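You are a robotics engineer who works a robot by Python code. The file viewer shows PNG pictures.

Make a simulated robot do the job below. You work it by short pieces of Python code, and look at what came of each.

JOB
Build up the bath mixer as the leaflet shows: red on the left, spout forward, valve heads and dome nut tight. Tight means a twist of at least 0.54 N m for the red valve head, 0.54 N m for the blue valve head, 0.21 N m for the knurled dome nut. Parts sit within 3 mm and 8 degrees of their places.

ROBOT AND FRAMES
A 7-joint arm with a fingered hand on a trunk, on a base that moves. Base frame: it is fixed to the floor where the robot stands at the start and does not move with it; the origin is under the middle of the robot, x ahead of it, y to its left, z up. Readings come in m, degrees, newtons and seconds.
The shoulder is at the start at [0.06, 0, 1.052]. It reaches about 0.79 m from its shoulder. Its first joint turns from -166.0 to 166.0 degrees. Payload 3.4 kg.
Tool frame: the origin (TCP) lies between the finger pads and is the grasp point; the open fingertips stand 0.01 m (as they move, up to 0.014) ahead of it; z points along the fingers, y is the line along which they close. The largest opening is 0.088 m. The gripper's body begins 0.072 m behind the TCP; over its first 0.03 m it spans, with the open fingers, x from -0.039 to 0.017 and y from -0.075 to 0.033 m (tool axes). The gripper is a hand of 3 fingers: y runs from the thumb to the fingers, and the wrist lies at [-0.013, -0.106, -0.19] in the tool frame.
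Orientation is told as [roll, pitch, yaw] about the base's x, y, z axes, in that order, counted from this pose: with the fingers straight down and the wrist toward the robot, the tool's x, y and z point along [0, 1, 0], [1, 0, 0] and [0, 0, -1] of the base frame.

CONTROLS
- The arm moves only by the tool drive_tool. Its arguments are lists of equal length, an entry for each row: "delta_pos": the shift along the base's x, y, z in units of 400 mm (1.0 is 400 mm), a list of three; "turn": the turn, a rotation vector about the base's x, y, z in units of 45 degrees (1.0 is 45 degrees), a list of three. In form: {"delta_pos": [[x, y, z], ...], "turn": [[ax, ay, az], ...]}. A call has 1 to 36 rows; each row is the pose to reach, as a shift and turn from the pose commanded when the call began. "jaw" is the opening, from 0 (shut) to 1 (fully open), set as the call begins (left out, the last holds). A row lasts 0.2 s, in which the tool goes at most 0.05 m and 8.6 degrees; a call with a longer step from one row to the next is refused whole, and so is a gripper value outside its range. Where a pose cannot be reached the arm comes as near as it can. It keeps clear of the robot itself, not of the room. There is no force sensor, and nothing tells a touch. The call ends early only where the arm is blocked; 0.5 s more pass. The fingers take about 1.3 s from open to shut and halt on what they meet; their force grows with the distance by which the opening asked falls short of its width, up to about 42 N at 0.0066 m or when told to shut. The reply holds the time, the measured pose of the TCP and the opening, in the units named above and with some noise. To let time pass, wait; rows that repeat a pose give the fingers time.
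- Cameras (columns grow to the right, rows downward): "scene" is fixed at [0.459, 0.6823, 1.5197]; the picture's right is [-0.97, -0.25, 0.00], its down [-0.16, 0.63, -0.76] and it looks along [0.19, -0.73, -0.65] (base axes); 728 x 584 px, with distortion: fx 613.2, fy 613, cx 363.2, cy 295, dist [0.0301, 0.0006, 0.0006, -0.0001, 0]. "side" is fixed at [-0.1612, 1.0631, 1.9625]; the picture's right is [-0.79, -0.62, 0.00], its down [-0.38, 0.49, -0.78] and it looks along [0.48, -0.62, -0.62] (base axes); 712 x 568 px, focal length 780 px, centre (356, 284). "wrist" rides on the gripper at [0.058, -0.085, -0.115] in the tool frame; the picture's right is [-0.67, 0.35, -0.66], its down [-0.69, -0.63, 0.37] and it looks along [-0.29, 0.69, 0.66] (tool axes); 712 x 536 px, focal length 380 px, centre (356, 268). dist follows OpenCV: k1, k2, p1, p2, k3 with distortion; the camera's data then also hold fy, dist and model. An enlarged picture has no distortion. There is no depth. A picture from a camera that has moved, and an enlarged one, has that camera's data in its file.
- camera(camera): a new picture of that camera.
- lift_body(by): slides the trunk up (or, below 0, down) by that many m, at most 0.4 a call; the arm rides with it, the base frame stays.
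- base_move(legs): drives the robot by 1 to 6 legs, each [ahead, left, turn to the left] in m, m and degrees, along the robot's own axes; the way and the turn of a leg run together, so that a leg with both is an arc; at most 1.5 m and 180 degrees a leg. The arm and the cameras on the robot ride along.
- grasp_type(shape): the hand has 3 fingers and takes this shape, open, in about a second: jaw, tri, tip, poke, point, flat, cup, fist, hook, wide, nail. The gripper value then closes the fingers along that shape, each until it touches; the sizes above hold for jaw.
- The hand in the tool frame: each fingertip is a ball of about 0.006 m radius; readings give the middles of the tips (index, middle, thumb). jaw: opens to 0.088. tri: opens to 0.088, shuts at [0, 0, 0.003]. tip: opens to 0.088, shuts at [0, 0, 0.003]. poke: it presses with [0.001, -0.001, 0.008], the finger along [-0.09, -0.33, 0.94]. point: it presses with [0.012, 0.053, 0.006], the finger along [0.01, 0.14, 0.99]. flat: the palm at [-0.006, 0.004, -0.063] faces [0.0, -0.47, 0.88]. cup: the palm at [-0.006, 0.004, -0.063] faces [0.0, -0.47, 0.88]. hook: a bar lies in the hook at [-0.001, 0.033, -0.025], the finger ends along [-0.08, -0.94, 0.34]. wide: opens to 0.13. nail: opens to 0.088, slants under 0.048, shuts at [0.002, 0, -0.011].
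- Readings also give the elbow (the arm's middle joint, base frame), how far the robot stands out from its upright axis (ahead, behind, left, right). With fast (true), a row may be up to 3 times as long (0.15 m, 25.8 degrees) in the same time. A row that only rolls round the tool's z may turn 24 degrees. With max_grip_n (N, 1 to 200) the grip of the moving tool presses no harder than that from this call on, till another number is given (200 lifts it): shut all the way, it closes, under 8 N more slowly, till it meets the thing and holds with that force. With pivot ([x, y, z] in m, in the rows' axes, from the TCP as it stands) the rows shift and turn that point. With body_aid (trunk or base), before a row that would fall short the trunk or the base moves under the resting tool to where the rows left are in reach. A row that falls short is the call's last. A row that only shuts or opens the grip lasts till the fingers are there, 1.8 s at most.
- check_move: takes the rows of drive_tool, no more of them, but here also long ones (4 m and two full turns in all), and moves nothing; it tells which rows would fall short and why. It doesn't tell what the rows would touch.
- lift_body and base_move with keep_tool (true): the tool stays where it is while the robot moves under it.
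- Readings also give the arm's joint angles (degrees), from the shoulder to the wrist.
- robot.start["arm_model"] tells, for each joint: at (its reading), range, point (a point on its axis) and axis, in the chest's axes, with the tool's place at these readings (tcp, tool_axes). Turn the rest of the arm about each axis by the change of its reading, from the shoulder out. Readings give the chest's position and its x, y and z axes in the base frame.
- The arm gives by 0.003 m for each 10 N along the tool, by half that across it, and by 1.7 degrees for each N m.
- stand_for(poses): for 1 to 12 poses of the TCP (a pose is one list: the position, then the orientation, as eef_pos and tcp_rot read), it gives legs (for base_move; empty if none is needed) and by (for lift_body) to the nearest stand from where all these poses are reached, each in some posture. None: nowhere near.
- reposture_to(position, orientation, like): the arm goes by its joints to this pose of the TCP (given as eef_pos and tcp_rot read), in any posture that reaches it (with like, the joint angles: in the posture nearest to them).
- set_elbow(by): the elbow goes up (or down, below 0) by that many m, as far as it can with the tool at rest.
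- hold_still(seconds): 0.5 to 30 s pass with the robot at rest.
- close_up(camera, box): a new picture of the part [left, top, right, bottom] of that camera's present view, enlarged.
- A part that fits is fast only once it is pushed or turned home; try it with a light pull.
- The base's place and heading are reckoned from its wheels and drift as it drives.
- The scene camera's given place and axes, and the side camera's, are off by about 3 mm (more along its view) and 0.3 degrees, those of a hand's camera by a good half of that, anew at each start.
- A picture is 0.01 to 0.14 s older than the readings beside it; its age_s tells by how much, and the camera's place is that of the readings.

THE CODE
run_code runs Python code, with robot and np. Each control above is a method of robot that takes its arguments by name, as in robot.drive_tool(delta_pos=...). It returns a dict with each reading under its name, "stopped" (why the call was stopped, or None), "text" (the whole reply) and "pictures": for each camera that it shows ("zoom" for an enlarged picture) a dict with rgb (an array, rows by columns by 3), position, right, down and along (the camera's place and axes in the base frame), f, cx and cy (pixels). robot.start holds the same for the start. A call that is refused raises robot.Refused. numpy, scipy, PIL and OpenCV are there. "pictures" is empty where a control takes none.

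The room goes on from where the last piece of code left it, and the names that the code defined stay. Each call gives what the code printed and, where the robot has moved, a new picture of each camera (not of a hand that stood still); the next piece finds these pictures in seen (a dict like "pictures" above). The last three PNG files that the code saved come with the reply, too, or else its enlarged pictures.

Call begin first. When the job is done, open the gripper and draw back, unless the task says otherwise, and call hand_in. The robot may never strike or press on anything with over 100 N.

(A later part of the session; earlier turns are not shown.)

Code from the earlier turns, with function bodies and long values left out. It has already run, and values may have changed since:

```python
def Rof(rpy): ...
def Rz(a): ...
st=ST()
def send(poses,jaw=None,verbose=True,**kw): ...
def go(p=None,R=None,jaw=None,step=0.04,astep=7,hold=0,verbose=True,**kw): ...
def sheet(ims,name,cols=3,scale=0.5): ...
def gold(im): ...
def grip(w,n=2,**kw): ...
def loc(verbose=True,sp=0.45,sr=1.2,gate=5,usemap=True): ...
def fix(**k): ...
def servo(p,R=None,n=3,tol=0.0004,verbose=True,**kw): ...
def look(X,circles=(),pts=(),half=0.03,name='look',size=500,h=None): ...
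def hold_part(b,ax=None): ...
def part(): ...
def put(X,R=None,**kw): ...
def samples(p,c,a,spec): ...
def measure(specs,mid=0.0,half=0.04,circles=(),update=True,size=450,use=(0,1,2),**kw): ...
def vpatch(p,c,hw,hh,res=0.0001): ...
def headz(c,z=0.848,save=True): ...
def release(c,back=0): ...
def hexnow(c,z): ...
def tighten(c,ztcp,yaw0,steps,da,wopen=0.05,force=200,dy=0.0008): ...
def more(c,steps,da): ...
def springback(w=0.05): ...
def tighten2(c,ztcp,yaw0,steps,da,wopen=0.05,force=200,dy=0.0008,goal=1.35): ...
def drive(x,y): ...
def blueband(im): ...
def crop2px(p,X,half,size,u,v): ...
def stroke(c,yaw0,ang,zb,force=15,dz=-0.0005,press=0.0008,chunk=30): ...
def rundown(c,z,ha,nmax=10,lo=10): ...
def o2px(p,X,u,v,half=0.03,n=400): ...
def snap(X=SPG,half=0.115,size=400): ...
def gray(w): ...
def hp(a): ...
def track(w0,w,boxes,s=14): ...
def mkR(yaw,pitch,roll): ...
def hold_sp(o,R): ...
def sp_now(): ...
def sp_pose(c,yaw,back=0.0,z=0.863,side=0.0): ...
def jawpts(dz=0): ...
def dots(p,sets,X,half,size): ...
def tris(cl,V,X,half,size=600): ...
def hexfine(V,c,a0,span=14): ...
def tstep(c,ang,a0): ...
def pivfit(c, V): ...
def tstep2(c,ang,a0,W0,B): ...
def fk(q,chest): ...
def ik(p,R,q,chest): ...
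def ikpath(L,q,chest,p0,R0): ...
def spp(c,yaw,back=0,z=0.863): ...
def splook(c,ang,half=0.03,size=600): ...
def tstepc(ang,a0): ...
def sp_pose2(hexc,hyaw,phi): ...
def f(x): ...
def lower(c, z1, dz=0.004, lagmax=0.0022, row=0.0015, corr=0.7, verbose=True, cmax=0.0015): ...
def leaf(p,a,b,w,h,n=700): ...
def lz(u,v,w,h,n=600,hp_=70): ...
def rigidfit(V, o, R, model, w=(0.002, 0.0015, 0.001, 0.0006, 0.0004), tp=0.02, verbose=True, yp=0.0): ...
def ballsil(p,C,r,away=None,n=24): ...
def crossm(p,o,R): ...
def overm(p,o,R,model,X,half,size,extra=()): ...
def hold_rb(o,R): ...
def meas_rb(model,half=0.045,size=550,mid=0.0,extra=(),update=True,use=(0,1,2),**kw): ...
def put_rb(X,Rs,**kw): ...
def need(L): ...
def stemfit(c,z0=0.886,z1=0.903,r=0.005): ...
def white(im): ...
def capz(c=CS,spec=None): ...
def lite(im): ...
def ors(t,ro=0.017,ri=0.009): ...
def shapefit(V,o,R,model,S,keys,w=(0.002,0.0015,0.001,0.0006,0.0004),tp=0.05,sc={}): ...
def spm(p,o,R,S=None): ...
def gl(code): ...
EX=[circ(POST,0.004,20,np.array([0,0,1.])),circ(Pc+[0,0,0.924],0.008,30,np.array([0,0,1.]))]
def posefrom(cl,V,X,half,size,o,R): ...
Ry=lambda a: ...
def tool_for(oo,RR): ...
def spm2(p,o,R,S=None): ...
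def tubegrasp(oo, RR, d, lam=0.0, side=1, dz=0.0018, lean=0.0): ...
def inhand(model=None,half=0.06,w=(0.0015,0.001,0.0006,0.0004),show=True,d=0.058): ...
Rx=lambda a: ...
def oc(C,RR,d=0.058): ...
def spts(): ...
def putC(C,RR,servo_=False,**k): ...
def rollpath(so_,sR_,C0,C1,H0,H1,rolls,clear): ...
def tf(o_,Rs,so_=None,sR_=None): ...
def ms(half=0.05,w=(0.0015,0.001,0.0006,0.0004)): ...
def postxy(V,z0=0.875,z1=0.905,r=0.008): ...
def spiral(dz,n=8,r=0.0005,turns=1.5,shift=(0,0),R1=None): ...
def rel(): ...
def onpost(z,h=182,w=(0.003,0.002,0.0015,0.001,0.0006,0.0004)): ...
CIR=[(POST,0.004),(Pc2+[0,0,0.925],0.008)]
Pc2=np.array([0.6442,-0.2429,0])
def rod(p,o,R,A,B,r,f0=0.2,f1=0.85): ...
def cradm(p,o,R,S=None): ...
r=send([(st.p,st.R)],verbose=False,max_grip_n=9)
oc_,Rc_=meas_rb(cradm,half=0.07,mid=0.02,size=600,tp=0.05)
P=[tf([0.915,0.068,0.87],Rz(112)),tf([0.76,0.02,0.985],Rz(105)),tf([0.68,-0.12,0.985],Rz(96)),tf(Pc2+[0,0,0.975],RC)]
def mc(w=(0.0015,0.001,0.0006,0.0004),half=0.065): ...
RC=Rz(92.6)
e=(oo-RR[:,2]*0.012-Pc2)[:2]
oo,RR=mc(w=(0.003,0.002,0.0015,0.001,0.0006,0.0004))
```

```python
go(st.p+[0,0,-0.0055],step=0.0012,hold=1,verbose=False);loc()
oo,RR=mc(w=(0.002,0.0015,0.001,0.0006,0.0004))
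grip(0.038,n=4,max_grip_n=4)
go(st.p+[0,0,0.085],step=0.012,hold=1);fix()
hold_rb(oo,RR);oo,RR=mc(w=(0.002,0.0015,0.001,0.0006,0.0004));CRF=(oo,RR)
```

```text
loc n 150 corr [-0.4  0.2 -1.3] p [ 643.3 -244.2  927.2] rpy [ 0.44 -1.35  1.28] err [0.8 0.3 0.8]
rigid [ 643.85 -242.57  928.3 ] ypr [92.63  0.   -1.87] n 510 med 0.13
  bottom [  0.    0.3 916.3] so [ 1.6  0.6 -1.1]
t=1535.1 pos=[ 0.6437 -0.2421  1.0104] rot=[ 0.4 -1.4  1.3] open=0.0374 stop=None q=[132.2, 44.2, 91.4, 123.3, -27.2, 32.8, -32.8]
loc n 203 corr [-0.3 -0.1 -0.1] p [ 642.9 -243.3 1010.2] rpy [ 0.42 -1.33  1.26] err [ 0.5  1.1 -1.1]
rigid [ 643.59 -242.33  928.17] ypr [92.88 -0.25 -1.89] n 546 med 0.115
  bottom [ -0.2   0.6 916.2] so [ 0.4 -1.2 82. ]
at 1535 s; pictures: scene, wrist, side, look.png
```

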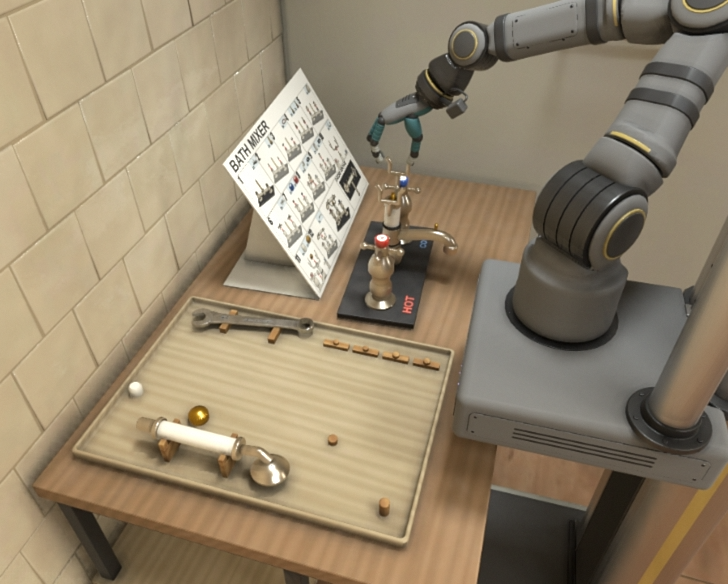

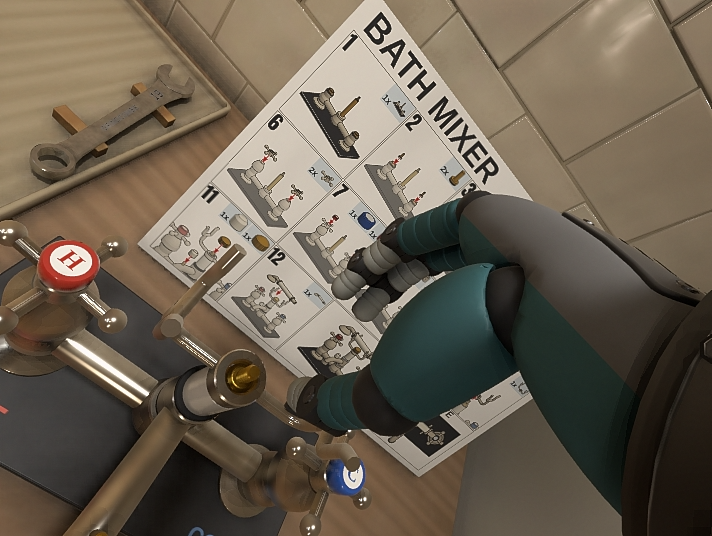

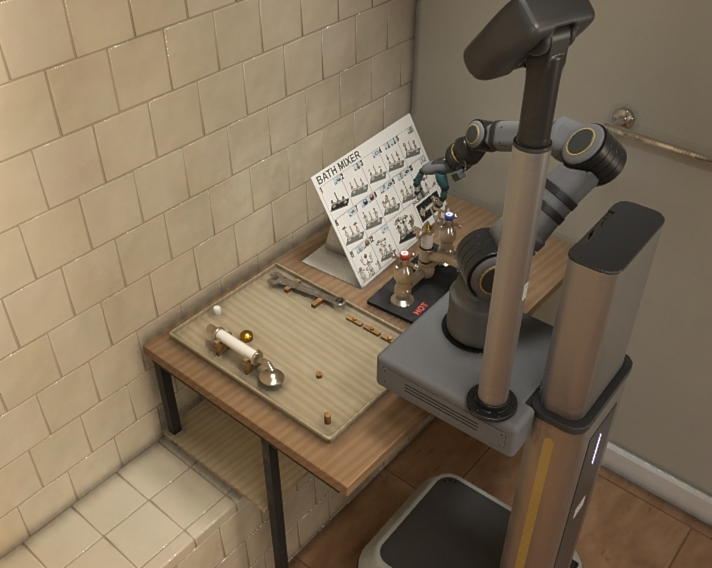

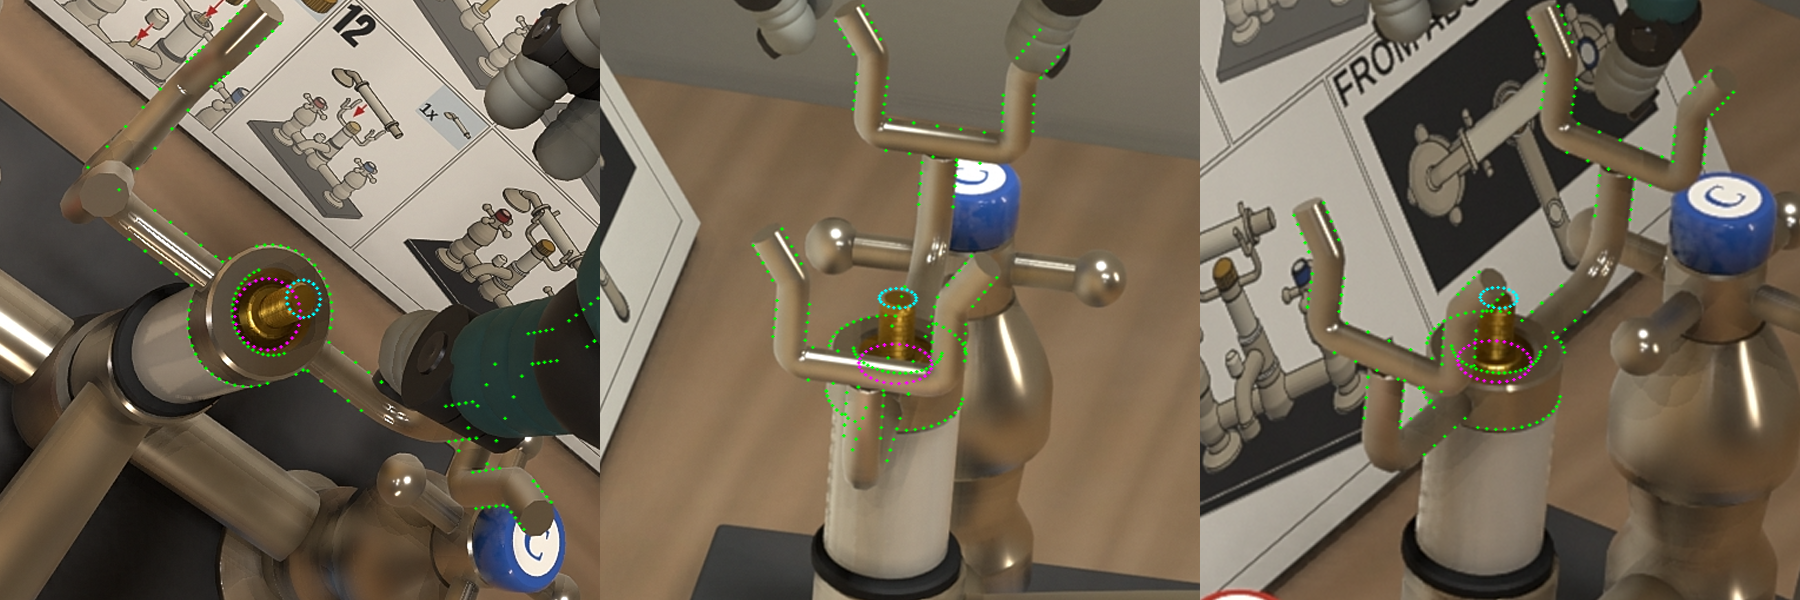

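```python
L=[([0.68,-0.12,1.03],[0,0,0]),([0.76,0.05,1.0],[0,0,10]),([0.84,0.15,0.85],[0,0,10])]
need(L)
for l in L: go(*l,step=0.03)
go(hold=1);fix()
X=np.array([0.852,0.17,0.775]);V=look(X,half=0.03,size=500,name='nut');NV=V
X2=np.array([0.966,0.153,0.775]);KV=look(X2,half=0.03,size=500,name='knob')
```

```text
t=1536.5 pos=[ 0.6815 -0.1179  1.0299] rot=[ 0.1  0.2 -0.3] open=0.0374 stop=None q=[139.2, 28.0, 115.8, 135.3, -21.0, 24.7, -11.4]
t=1538.5 pos=[0.7622 0.0504 0.9987] rot=[-0.1  0.5  9.7] open=0.0374 stop=None q=[63.4, 7.2, 67.7, 127.6, -8.7, 13.5, -0.1]
t=1541.1 pos=[0.8421 0.1501 0.8508] rot=[-0.1  0.3  9.8] open=0.0374 stop=None q=[-27.0, 42.3, -12.5, 104.4, -43.5, -3.1, 54.6]
t=1541.5 pos=[0.8421 0.1499 0.8508] rot=[-0.1  0.3  9.8] open=0.0374 stop=None q=[-27.0, 42.3, -12.5, 104.4, -43.5, -3.1, 54.6]
loc n 7 corr [0. 0. 0.] p [841.2 149.4 850.1] rpy [-0.05  0.4   9.79] err [ 1.2 -0.6  0.1]
at 1542 s; pictures: scene, wrist, side, nut.png, knob.png
```

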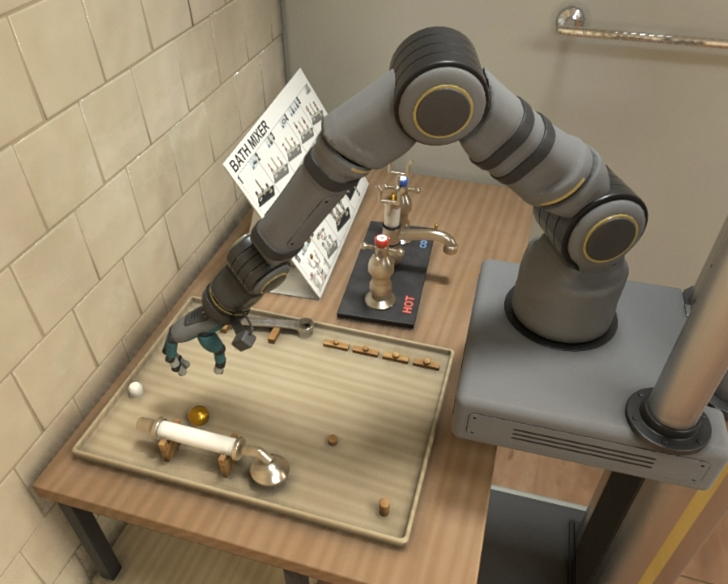

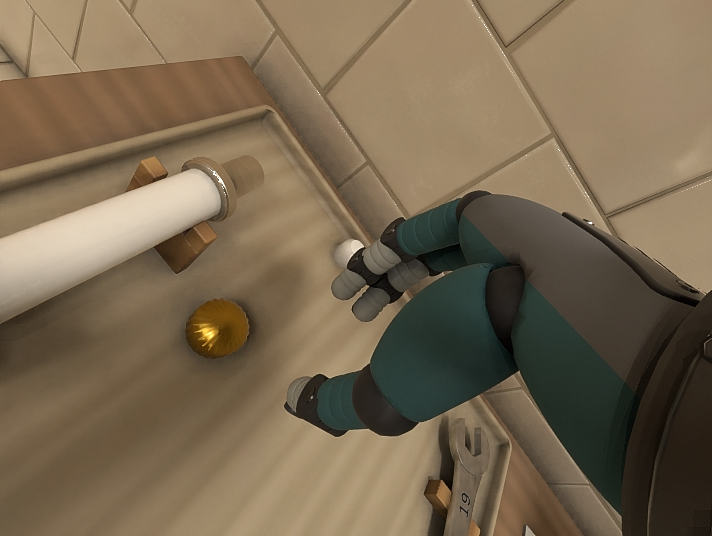

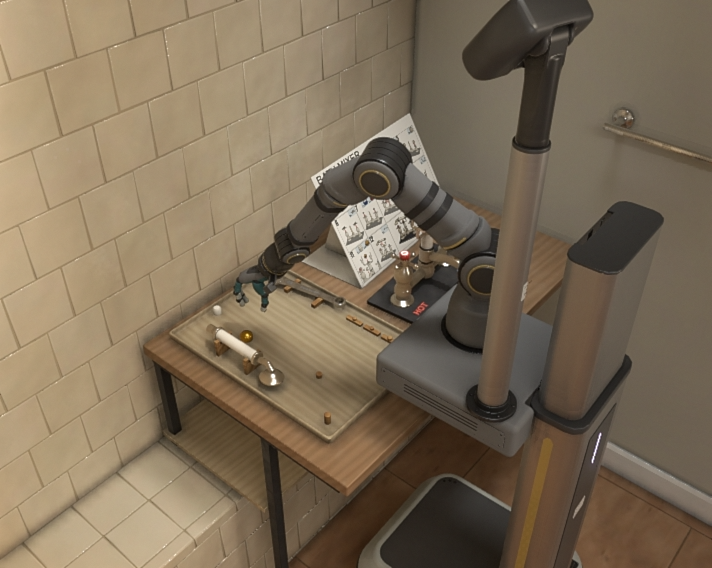

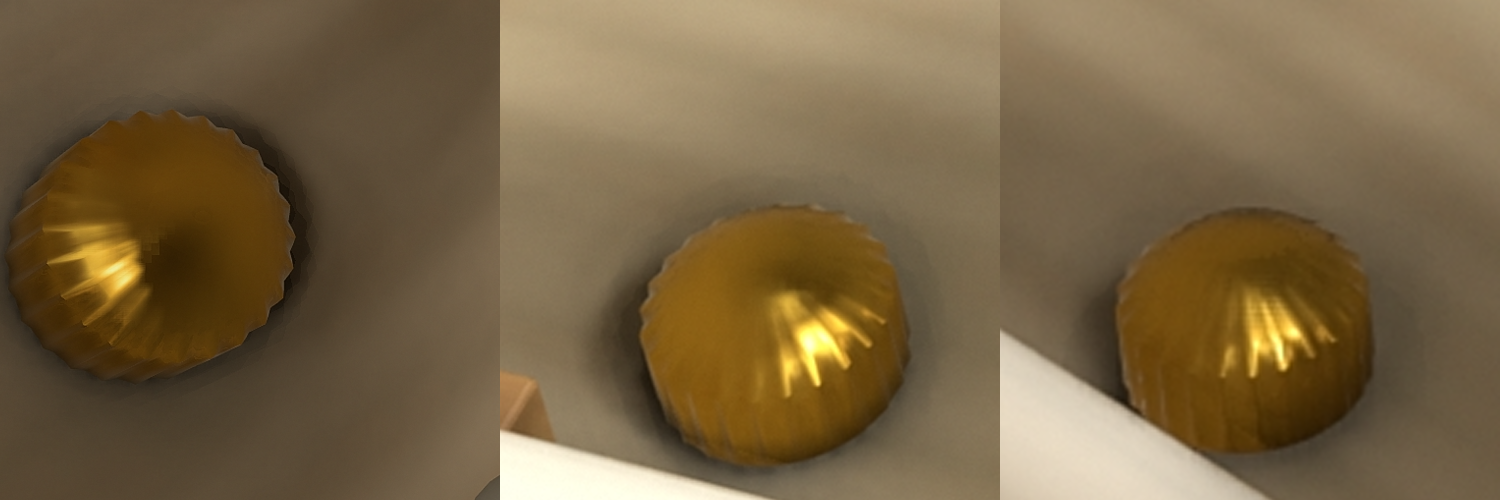

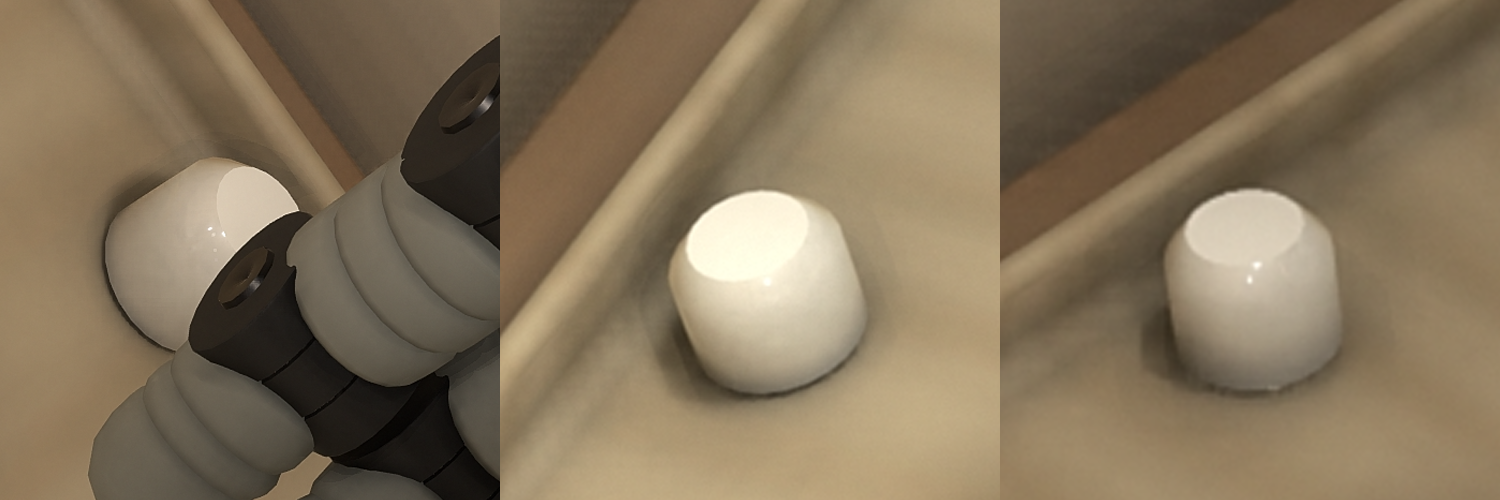

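```python
def nutm(p,o,R,S=None):
    S=S or ND;a=R[:,2]
    P,O,Tn,m,sc=samples(p,o,a,('rim',S['h']*1e-3,S['r']*1e-3,'far',gold))
    return [(P,O,Tn,m,sc),samples(p,o,a,('cyl',0.002,0.011,S['r']*1e-3,gold)),samples(p,o,a,('rim',0.0003,S['r']*1e-3,'near',gold))]
ND=dict(r=14.8,h=13.0)
o0_=tris({'c':[(150,245),(276,335),(247,335)]},NV,np.array([0.852,0.17,0.775]),0.03,500)['c']
on,Rn,ND=shapefit(NV,np.r_[o0_[:2],0.7645],np.eye(3),nutm,ND,['r','h'],w=(0.003,0.002,0.0015,0.001,0.0006),tp=2.0)
def knobm(p,o,R,S=None):
    S=S or KD;a=R[:,2]
    return [samples(p,o,a,('rim',S['H']*1e-3,S['rt']*1e-3,'all',white)),samples(p,o,a,('cyl',0.002,0.013,S['r']*1e-3,None)),samples(p,o,a,('rim',0.0003,S['r']*1e-3,'near',None))]
KD=dict(r=10.5,H=20.0,rt=7.3)
kt=tris({'t':[(262,205),(247,235),(243,227)]},KV,X2,0.03,500)['t']
ok_,Rk,KD=shapefit(KV,np.r_[kt[:2],0.7645],np.eye(3),knobm,KD,['r','H','rt'],w=(0.002,0.0015,0.001,0.0006),tp=2.0)
sheet([overm(p,on,Rn,nutm,on+[0,0,0.01],0.03,500) for p in NV]+[overm(p,ok_,Rk,knobm,X2,0.03,500) for p in KV],'nut',3,1)
```

```text
c [845.4 177.9 770.5] [0.0002, 0.0002, 0.0001] [846.1 177.2 769.6]
[845.4  177.73 764.51] [-10.34  -0.01  -0.01] {'r': np.float64(14.66), 'h': np.float64(12.123)} 0.1342835930025985
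t [961.  157.8 784.6] [0.0003, 0.0001, 0.0003] [962.1 156.7 783. ]
[962.89 155.86 764.61] [ 0.78 -0.01  0.01] {'r': np.float64(9.937), 'H': np.float64(17.318), 'rt': np.float64(7.038)} 0.07158690579831438
at 1542 s; pictures: nut.png
```

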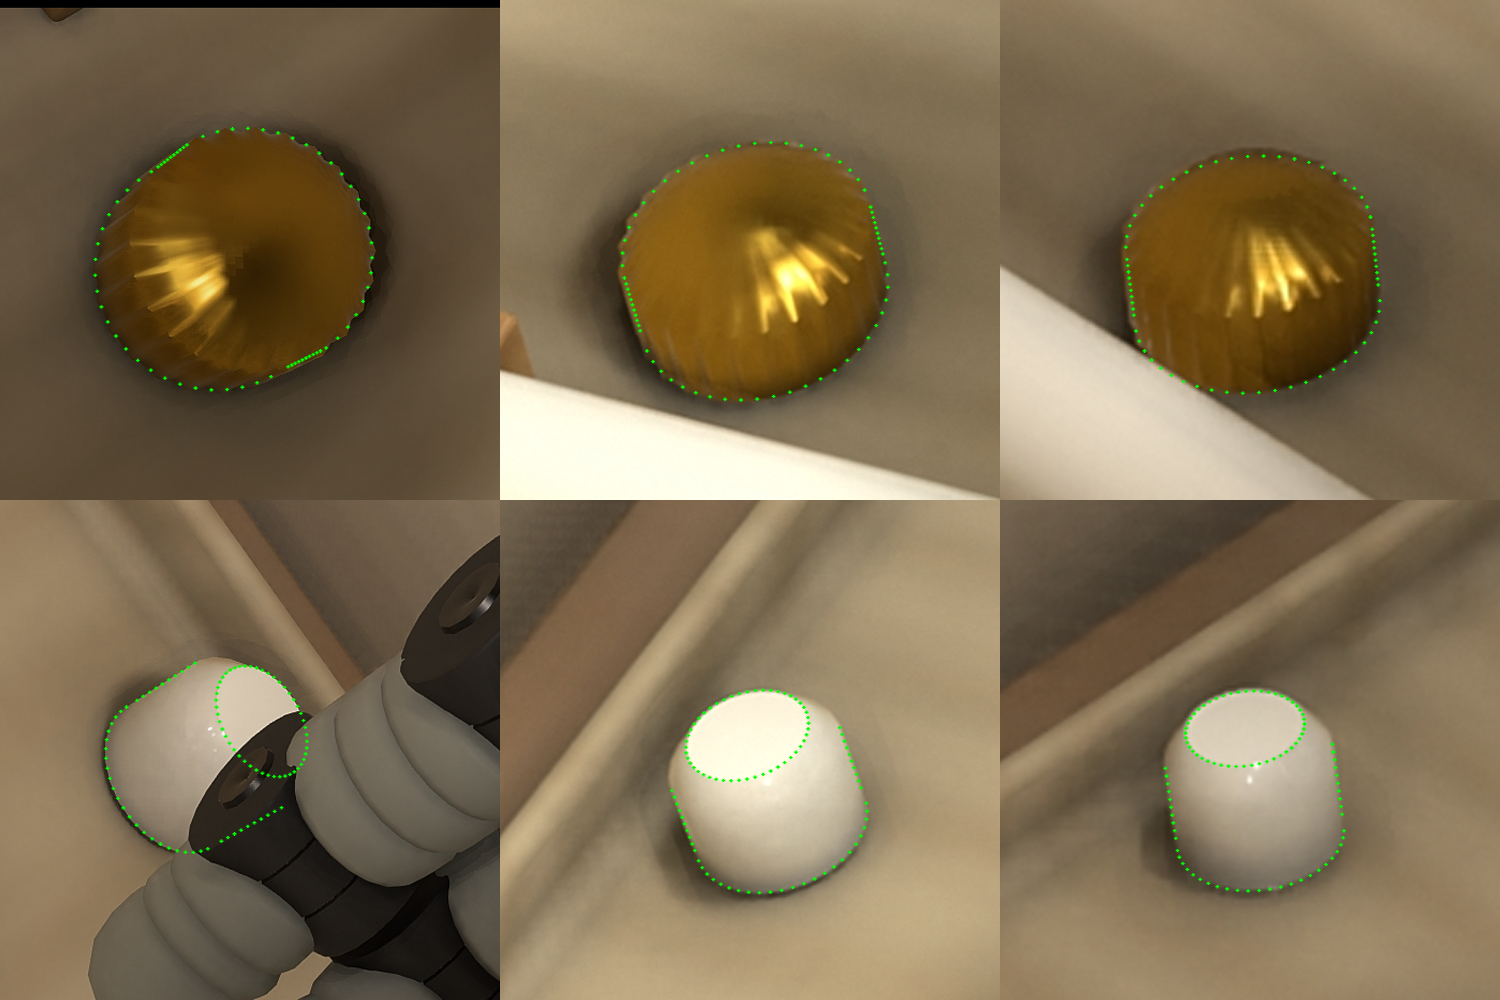

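```python
NS=[('rim',0.0122,0.0147,'far',gold),('cyl',0.002,0.011,0.0147,gold),('rim',0.0003,0.0147,'near',gold)]
KN0=ok_.copy()
Rg=Rof([0,0,0])
need([([on[0],on[1],0.80],Rg),([on[0],on[1],0.775],Rg)])
go([on[0],on[1],0.80],Rg,step=0.012,hold=1);fix()
hold_part(on);b,a=measure(NS,mid=0.008,tp=1.0,zp=1.0)
go([b[0],b[1],0.783],Rg,step=0.006,hold=1,verbose=False);fix()
servo(np.r_[b[:2],0.7757]-Rg[:,1]*0.0005-Rg[:,0]*0.0005,Rg,step=0.003,n=2)
hold_part(b);b,a=measure(NS,mid=0.008,tp=1.0,zp=1.0);print(st.hb,st.last['fingertips'])
r=grip(0.019,n=5,max_grip_n=4);print(r['opening'],r['fingertips'])
r=send([(st.p,st.R)],verbose=False,max_grip_n=9);print(r['opening'],r['fingertips']);loc(verbose=False)
go(st.p+[0,0,0.02],step=0.004,hold=1,verbose=False);fix()
b,a=measure(NS,mid=0.008,size=500);print(b,a,st.hb)
```

```text
t=1543.0 pos=[0.8469 0.1771 0.7995] rot=[ 0.2 -0.2 -0.1] open=0.0374 stop=None q=[-44.2, 56.2, -26.3, 97.5, -27.6, -3.2, 63.0]
loc n 3 corr [0. 0. 0.] p [845.9 177.1 800.2] rpy [ 0.14 -0.14 -0.1 ] err [ 0.5 -0.6  0.2]
fitp [846.08 176.82 763.9   -0.01   1.88] n 186 med 0.095
loc n 3 corr [0. 0. 0.] p [845.4 177.3 784. ] rpy [ 0.11 -0.18 -0.04] err [-0.7  0.5  1. ]
servo 1 [845.3 177.  775.2] [-0.04 -0.13  0.04] open 0.0374 q [-45.1, 61.3, -27.6, 95.2, -25.5, -5.4, 63.7]
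fitp [845.23 177.71 764.93  -0.     1.41] n 201 med 0.118
[ 0.0007 -0.0001  0.0103] [[0.0072, 0.0254, 0.0028], [-0.0075, 0.0238, 0.0033], [0.0007, -0.026, 0.0034]]
0.0249 [[0.0064, 0.0185, 0.0029], [-0.0065, 0.0179, 0.003], [-0.0004, -0.0201, 0.0034]]
0.0249 [[0.0061, 0.0169, 0.0027], [-0.007, 0.0173, 0.0033], [0.0005, -0.0197, 0.0017]]
loc n 3 corr [0. 0. 0.] p [845.7 177.5 795.3] rpy [-0.01 -0.19 -0.08] err [0.5 0.5 0.1]
fitp [845.85 177.5  785.39  -0.73   4.06] n 185 med 0.107
[0.8459 0.1775 0.7854] [-0.0127  0.0708  0.9974] [-0.      0.0001  0.0099]
at 1549 s; pictures: scene, wrist, side, look.png
```

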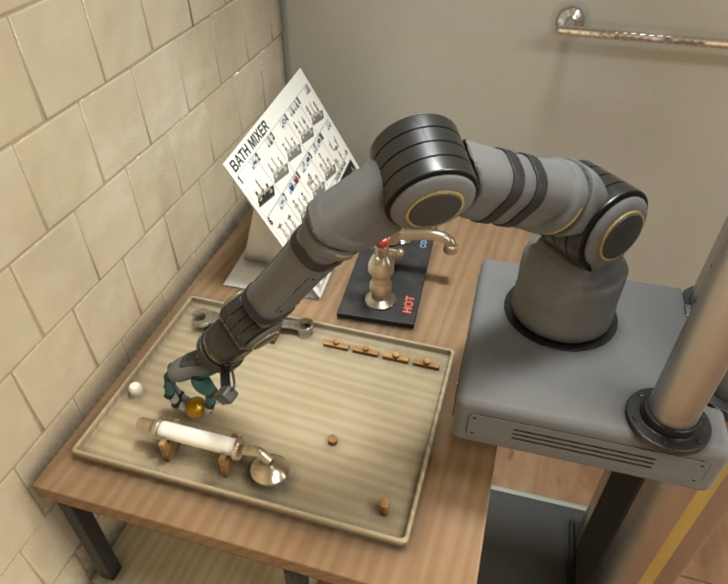

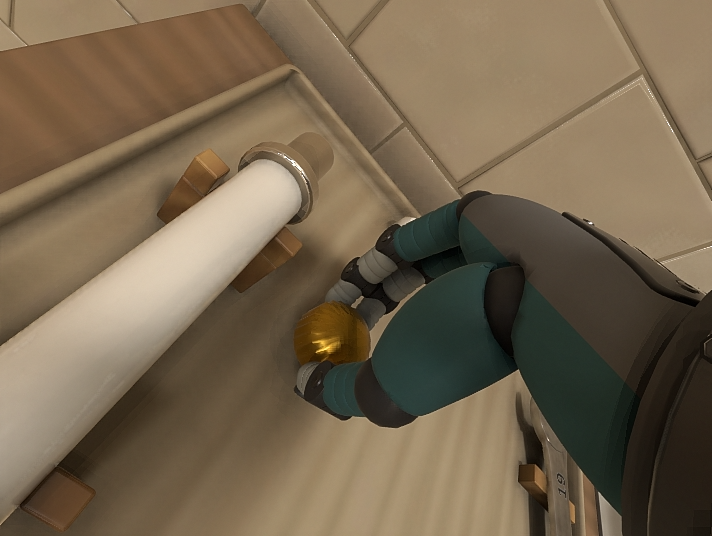

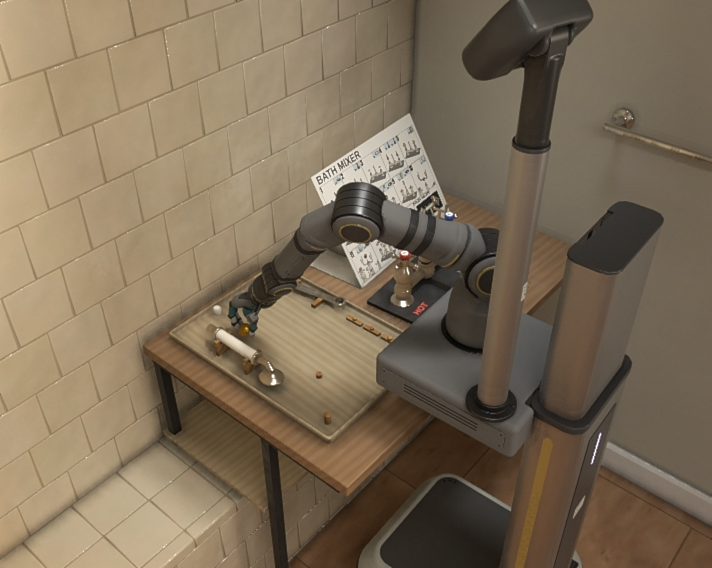

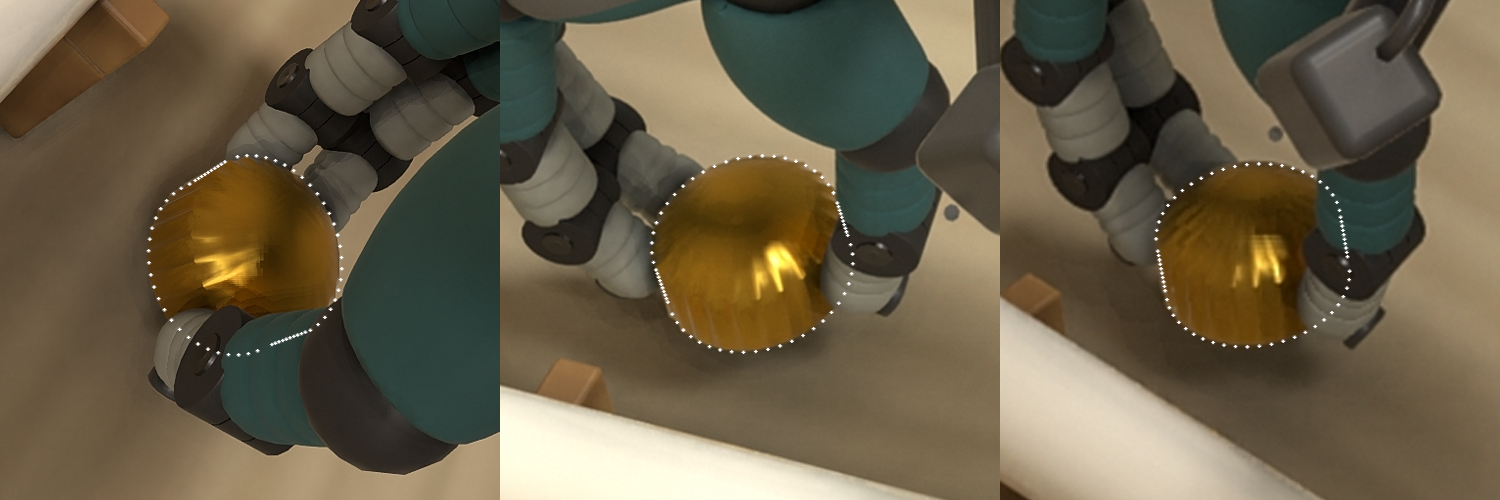

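```python
st.ha=np.array([0,0,-1.]);st.hb=np.array([0.0002,0.0,0.0100])
L=[([0.83,0.15,0.90],[0,0,0]),([0.74,0.0,1.02],[0,0,10]),([0.68,-0.14,1.025],[0,0,15]),([0.6442,-0.2429,1.02],[0,0,15]),([0.6442,-0.2429,0.965],[0,0,15])]
L2=L+[([0.6442,-0.2429,0.945],[0,0,45]),([0.6442,-0.2429,0.945],[0,0,0]),([0.6442,-0.2429,0.945],[0,0,-45]),([0.6442,-0.2429,0.945],[0,0,45])]
need(L2)
ikpath([(np.array(p),Rof(r)) for p,r in L2],np.array(st.last['joint angles']),np.array(st.last['chest position']),st.p,st.R)
for l in L[:4]: go(*l,step=0.025)
go(hold=1,verbose=False);fix()
go(*L[4],step=0.012,hold=1);fix()
b,a=measure(NS,mid=0.0,size=550,tp=1.0,circles=CIR);print(b-Pc2,a,st.hb)
```

```text
[0.83 0.15 0.9 ] [-37.  34. -20. 109. -34.   5.  56.] e 0.0000 elbow [0.5  0.1  1.31]
[0.74 0.   1.02] [ 60.  -7.  51. 131.  45.  23. -55.] e 0.0000 elbow [0.38 0.03 1.37]
[ 0.68  -0.14   1.025] [ 69.  -4.  28. 129.  50.  43. -90.] e 0.0000 elbow [0.38 0.   1.37]
[ 0.644 -0.243  1.02 ] [ 76.   9.  20. 117.  43.  51. -98.] e 0.0000 elbow [ 0.39 -0.06  1.36]
[ 0.644 -0.243  0.965] [  76.   16.   21.  120.   46.   42. -106.] e 0.0000 elbow [ 0.39 -0.09  1.35]
[ 0.644 -0.243  0.945] [  75.   29.   21.  106.   31.   58. -120.] e 0.0000 elbow [ 0.41 -0.14  1.32]
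[ 0.644 -0.243  0.945] [  77.   15.   23.  127.   57.   30. -104.] e 0.0000 elbow [ 0.39 -0.08  1.35]
[ 0.644 -0.243  0.945] [ 72.   7.  30. 137.  86.  -5. -86.] e 0.0001 elbow [ 0.39 -0.04  1.36]
[ 0.644 -0.243  0.945] [  76.   29.   22.  106.   31.   58. -119.] e 0.0000 elbow [ 0.41 -0.14  1.32]
t=1550.9 pos=[0.8306 0.1486 0.8997] rot=[-0.1  0.1  0.4] open=0.0245 stop=None q=[-35.7, 33.8, -19.1, 108.7, -32.4, 5.2, 53.8]
t=1553.4 pos=[0.7414 0.0021 1.0216] rot=[ 0.2  0.1 10.5] open=0.0245 stop=None q=[62.7, -6.4, 53.2, 130.6, 44.5, 23.7, -55.2]
t=1555.7 pos=[ 0.6825 -0.1422  1.0252] rot=[ 0.1  0.1 15.2] open=0.0238 stop=None q=[69.4, -2.5, 29.4, 128.0, 49.3, 42.6, -89.1]
t=1557.3 pos=[ 0.6439 -0.2441  1.0211] rot=[ 0.2  0.  15.2] open=0.0239 stop=None q=[75.9, 9.3, 20.2, 115.8, 42.4, 51.2, -97.6]
loc n 124 corr [-1.1  0.6  0.4] p [ 643.  -243.7 1020.6] rpy [ 0.18  0.16 15.11] err [-1.2 -0.8  0.6]
t=1559.4 pos=[ 0.6465 -0.2441  0.9632] rot=[-0.2  0.  15. ] open=0.0239 stop=None q=[80.4, 17.3, 26.1, 119.2, 44.1, 41.1, -104.5]
loc n 158 corr [-0.8  0.7  0.2] p [ 645.3 -243.2  964.2] rpy [-0.27  0.07 15.13] err [ 1.1 -0.3 -0.8]
fitp [ 645.57 -243.45  953.59   -0.02    4.56] n 178 med 0.122
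[ 0.0014 -0.0005  0.9536] [-0.0003  0.0795  0.9968] [-0.0003  0.0002  0.0106]
at 1559 s; pictures: scene, wrist, side, look.png
```

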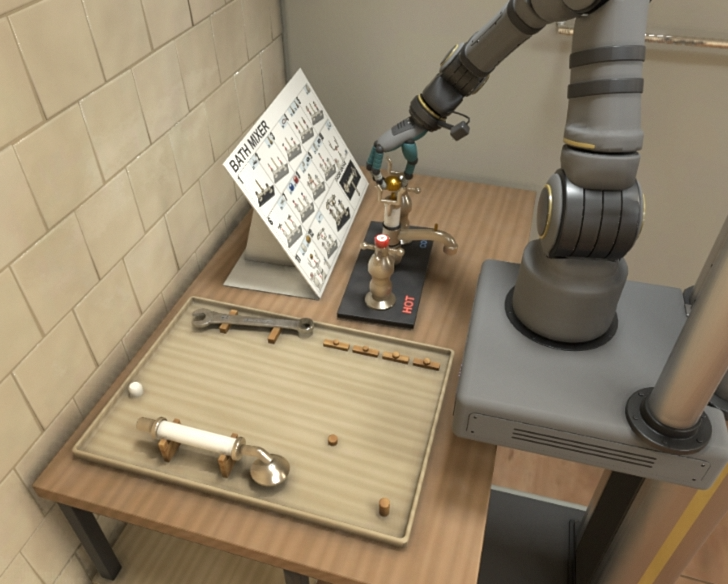

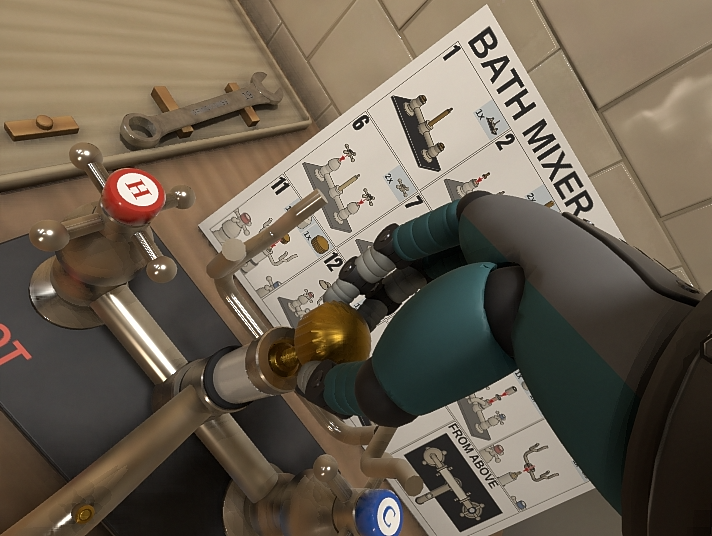

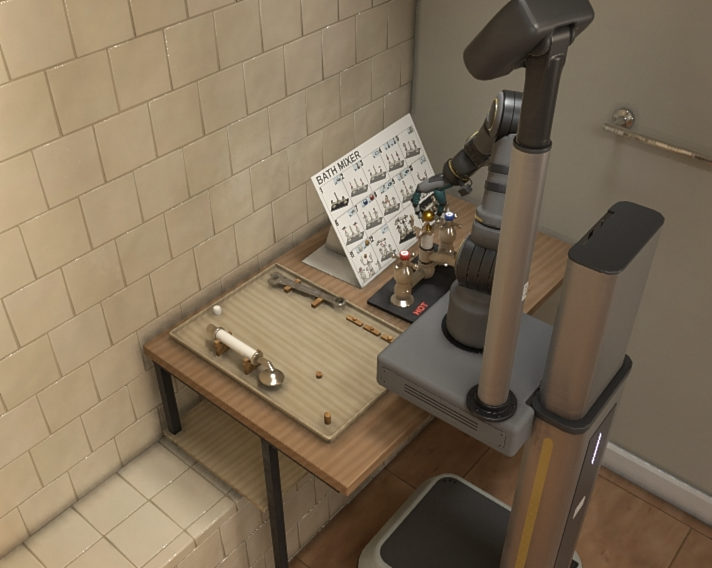

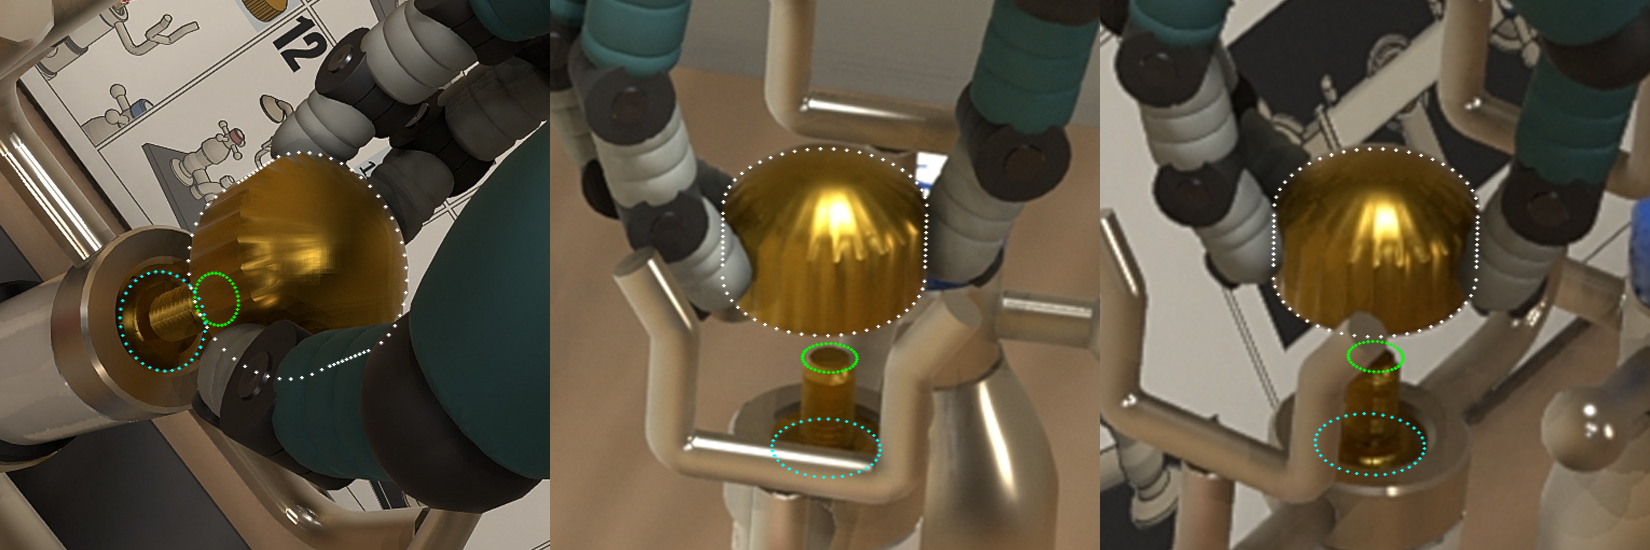

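```python
NS2=[('cyl',0.002,0.011,0.0147,gold),('rim',0.0003,0.0147,'near',gold)]
def mn(size=550,w=(0.0015,0.001,0.0006,0.0004)):
    g,_=part();st.ha=st.mR.T@np.array([0,0,1.])
    X=g+[0,0,0.004];V=look(X,name=None,half=0.035)
    def model(p,o,R):
        out=[samples(p,o,R[:,2],s) for s in NS2]
        if np.linalg.norm(p['position']-o)<0.4: out.append(samples(p,o,R[:,2],NS[0]))
        return out
    b,R_=rigidfit(V,g,np.eye(3),model,w=w,tp=3,yp=1,verbose=False);hold_part(b)
    sheet([overm(p,b,R_,model,X,0.035,size,EX[:1]) for p in V],'nut',3,1);st.V=V
    print('nut',np.round((b-Pc2)*1e3,2),'hb',np.round(st.hb*1e3,1),'lag',np.round((st.mp-st.p)*1e3,1),'yaw',st.last['tcp_rot'][2],'tips',np.round(np.array(st.last['fingertips']).ravel()*1e3,1));return b
b=mn()
put(Pc2+[0,0,0.945],Rof([0,0,38]),step=0.005,astep=6)
b=mn()
put(Pc2+[0,0,0.943],Rof([0,0,38]),step=0.005)
b=mn()
spiral(0.005,n=8,r=0.0004)
b=mn(w=(0.003,0.002,0.0015,0.001,0.0006,0.0004))
```

```text
nut [  1.59   0.02 953.07] hb [ 0.2  0.6 11.1] lag [0. 0. 0.] yaw 15.0 tips [  7.8  16.7   2.3  -8.4  16.8   2.   -0.4 -19.6   2.3]
servo 2 [ 643.9 -243.1  956.4] [ 0.02 -0.1  38.28] open 0.0239 q [78.8, 26.4, 25.6, 108.2, 32.3, 55.0, -114.2]
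nut [ -0.13   0.24 945.92] hb [ 0.2  0.4 10.4] lag [0. 0. 0.] yaw 38.3 tips [  7.8  16.7   2.3  -8.4  16.8   2.   -0.4 -19.6   2.3]
servo 2 [ 643.5 -243.4  953. ] [-0.38  0.11 37.77] open 0.0242 q [78.9, 26.4, 25.7, 108.9, 32.7, 53.8, -114.8]
nut [ -0.76   0.03 942.36] hb [ 0.5  0.2 10.6] lag [0. 0. 0.] yaw 37.7 tips [  7.4  16.8   2.6  -6.8  17.2   2.3   0.5 -18.6   3.2]
lag [-0.4  0.8  0.5]
nut [ -1.08   0.79 938.07] hb [ 0.4  0.2 10.4] lag [-0.4  0.8  0.5] yaw 37.8 tips [  7.4  16.8   2.6  -6.8  17.2   2.3  -0.1 -19.3   1.2]
at 1565 s; pictures: scene, wrist, side, nut.png
```

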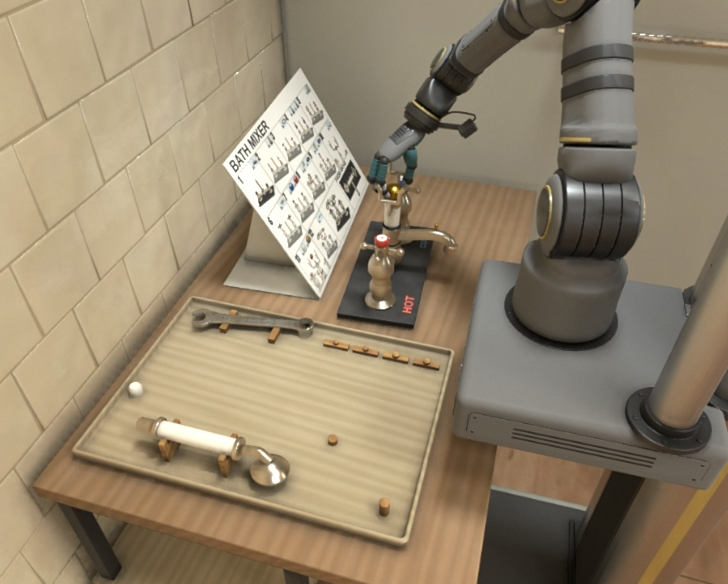

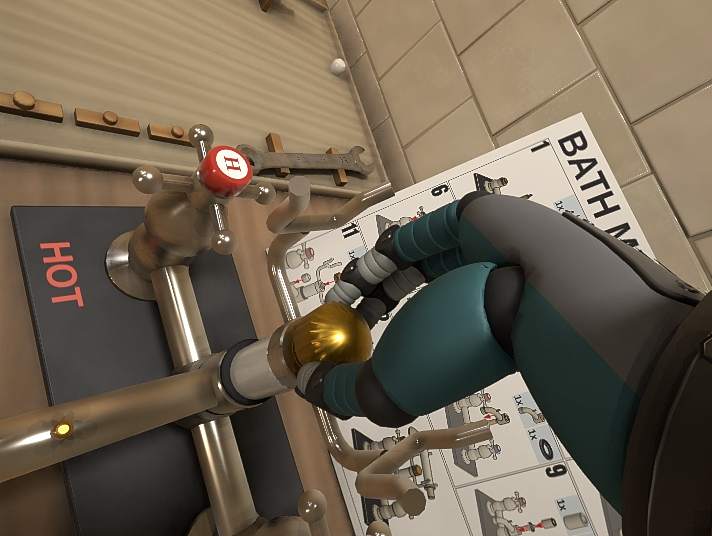

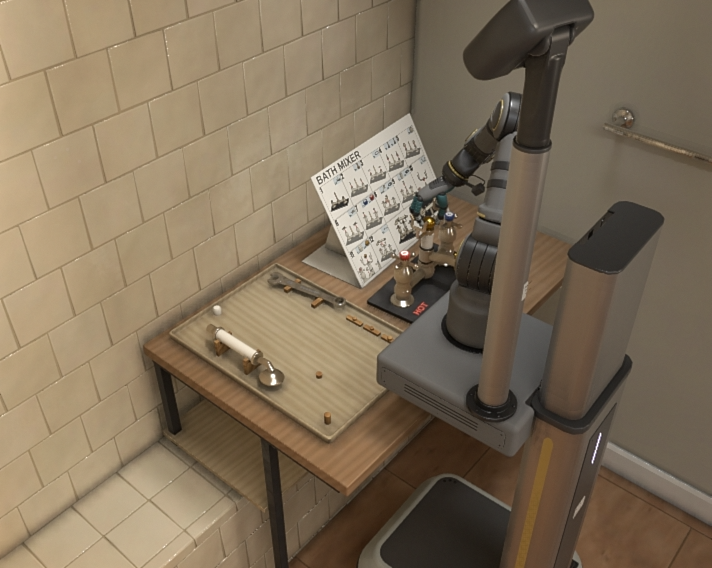

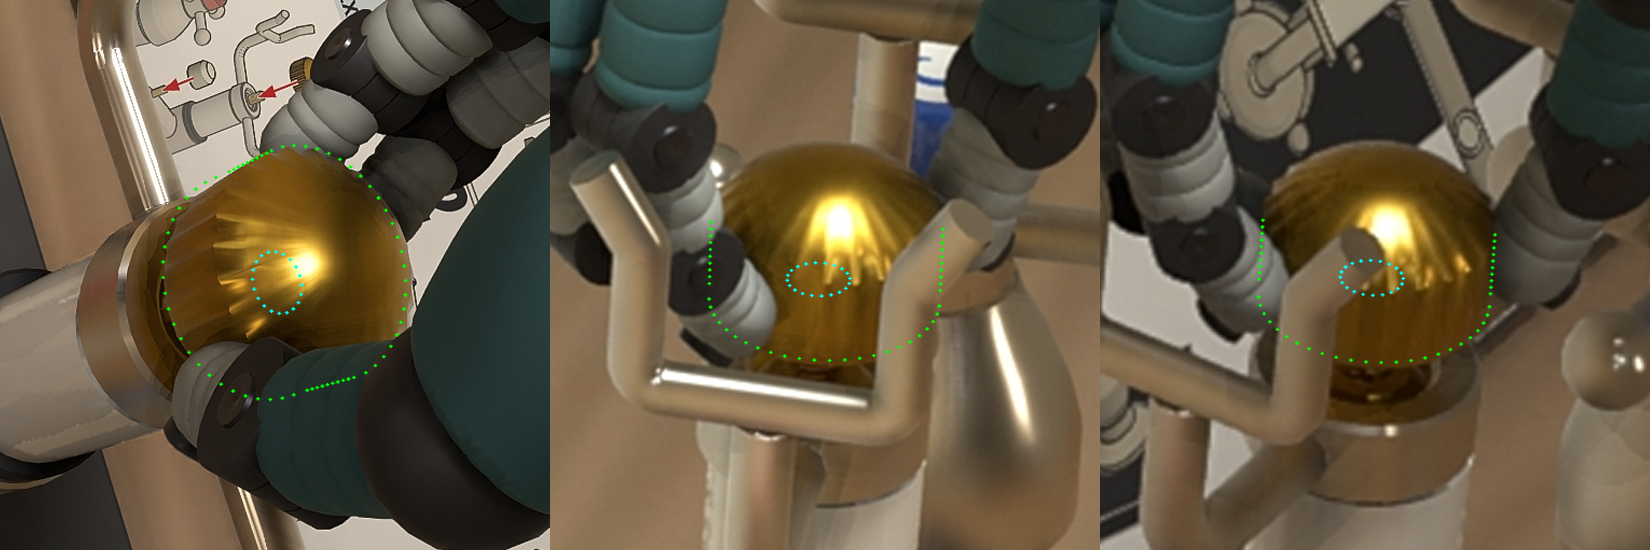

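```python
go(st.p+[0.0007,-0.0006,0],verbose=False)
for k in range(5):
    z0=b[2]
    go(st.p+[0,0,-0.0015],step=0.001,hold=1,verbose=False);loc(verbose=False)
    b=mn(w=(0.002,0.0015,0.001,0.0006,0.0004))
    if (st.mp-st.p)[2]>0.0016 or z0-b[2]<0.0004: break
```

```text
nut [  0.     0.06 936.19] hb [ 0.3  0.1 10.4] lag [0.  0.9 0.1] yaw 37.8 tips [  7.4  16.8   2.6  -6.8  17.2   2.3  -0.1 -19.3   1.2]
nut [ -0.55  -0.15 934.56] hb [ 0.2  0.2 10.5] lag [-0.7  0.7  0. ] yaw 37.8 tips [  7.4  16.8   2.6  -6.8  17.2   2.3  -0.1 -19.3   1.2]
nut [ -0.54   0.13 933.56] hb [0.8 0.4 9.8] lag [-0.4  0.3 -0.1] yaw 37.8 tips [  7.6  17.8   2.9  -6.8  18.1   3.1   0.5 -17.4   1.8]
nut [  0.04   0.2  932.77] hb [0.6 0.9 9.9] lag [-0.4  0.3  0.6] yaw 37.8 tips [  7.6  17.8   2.9  -6.8  18.1   3.1   0.5 -17.4   1.8]
nut [  0.07   0.16 932.58] hb [0.5 0.9 9.7] lag [-0.4  0.3  1.8] yaw 37.8 tips [  7.   18.2   2.8  -6.8  18.1   3.1   0.5 -17.4   1.8]
at 1570 s; pictures: scene, wrist, side, nut.png
```

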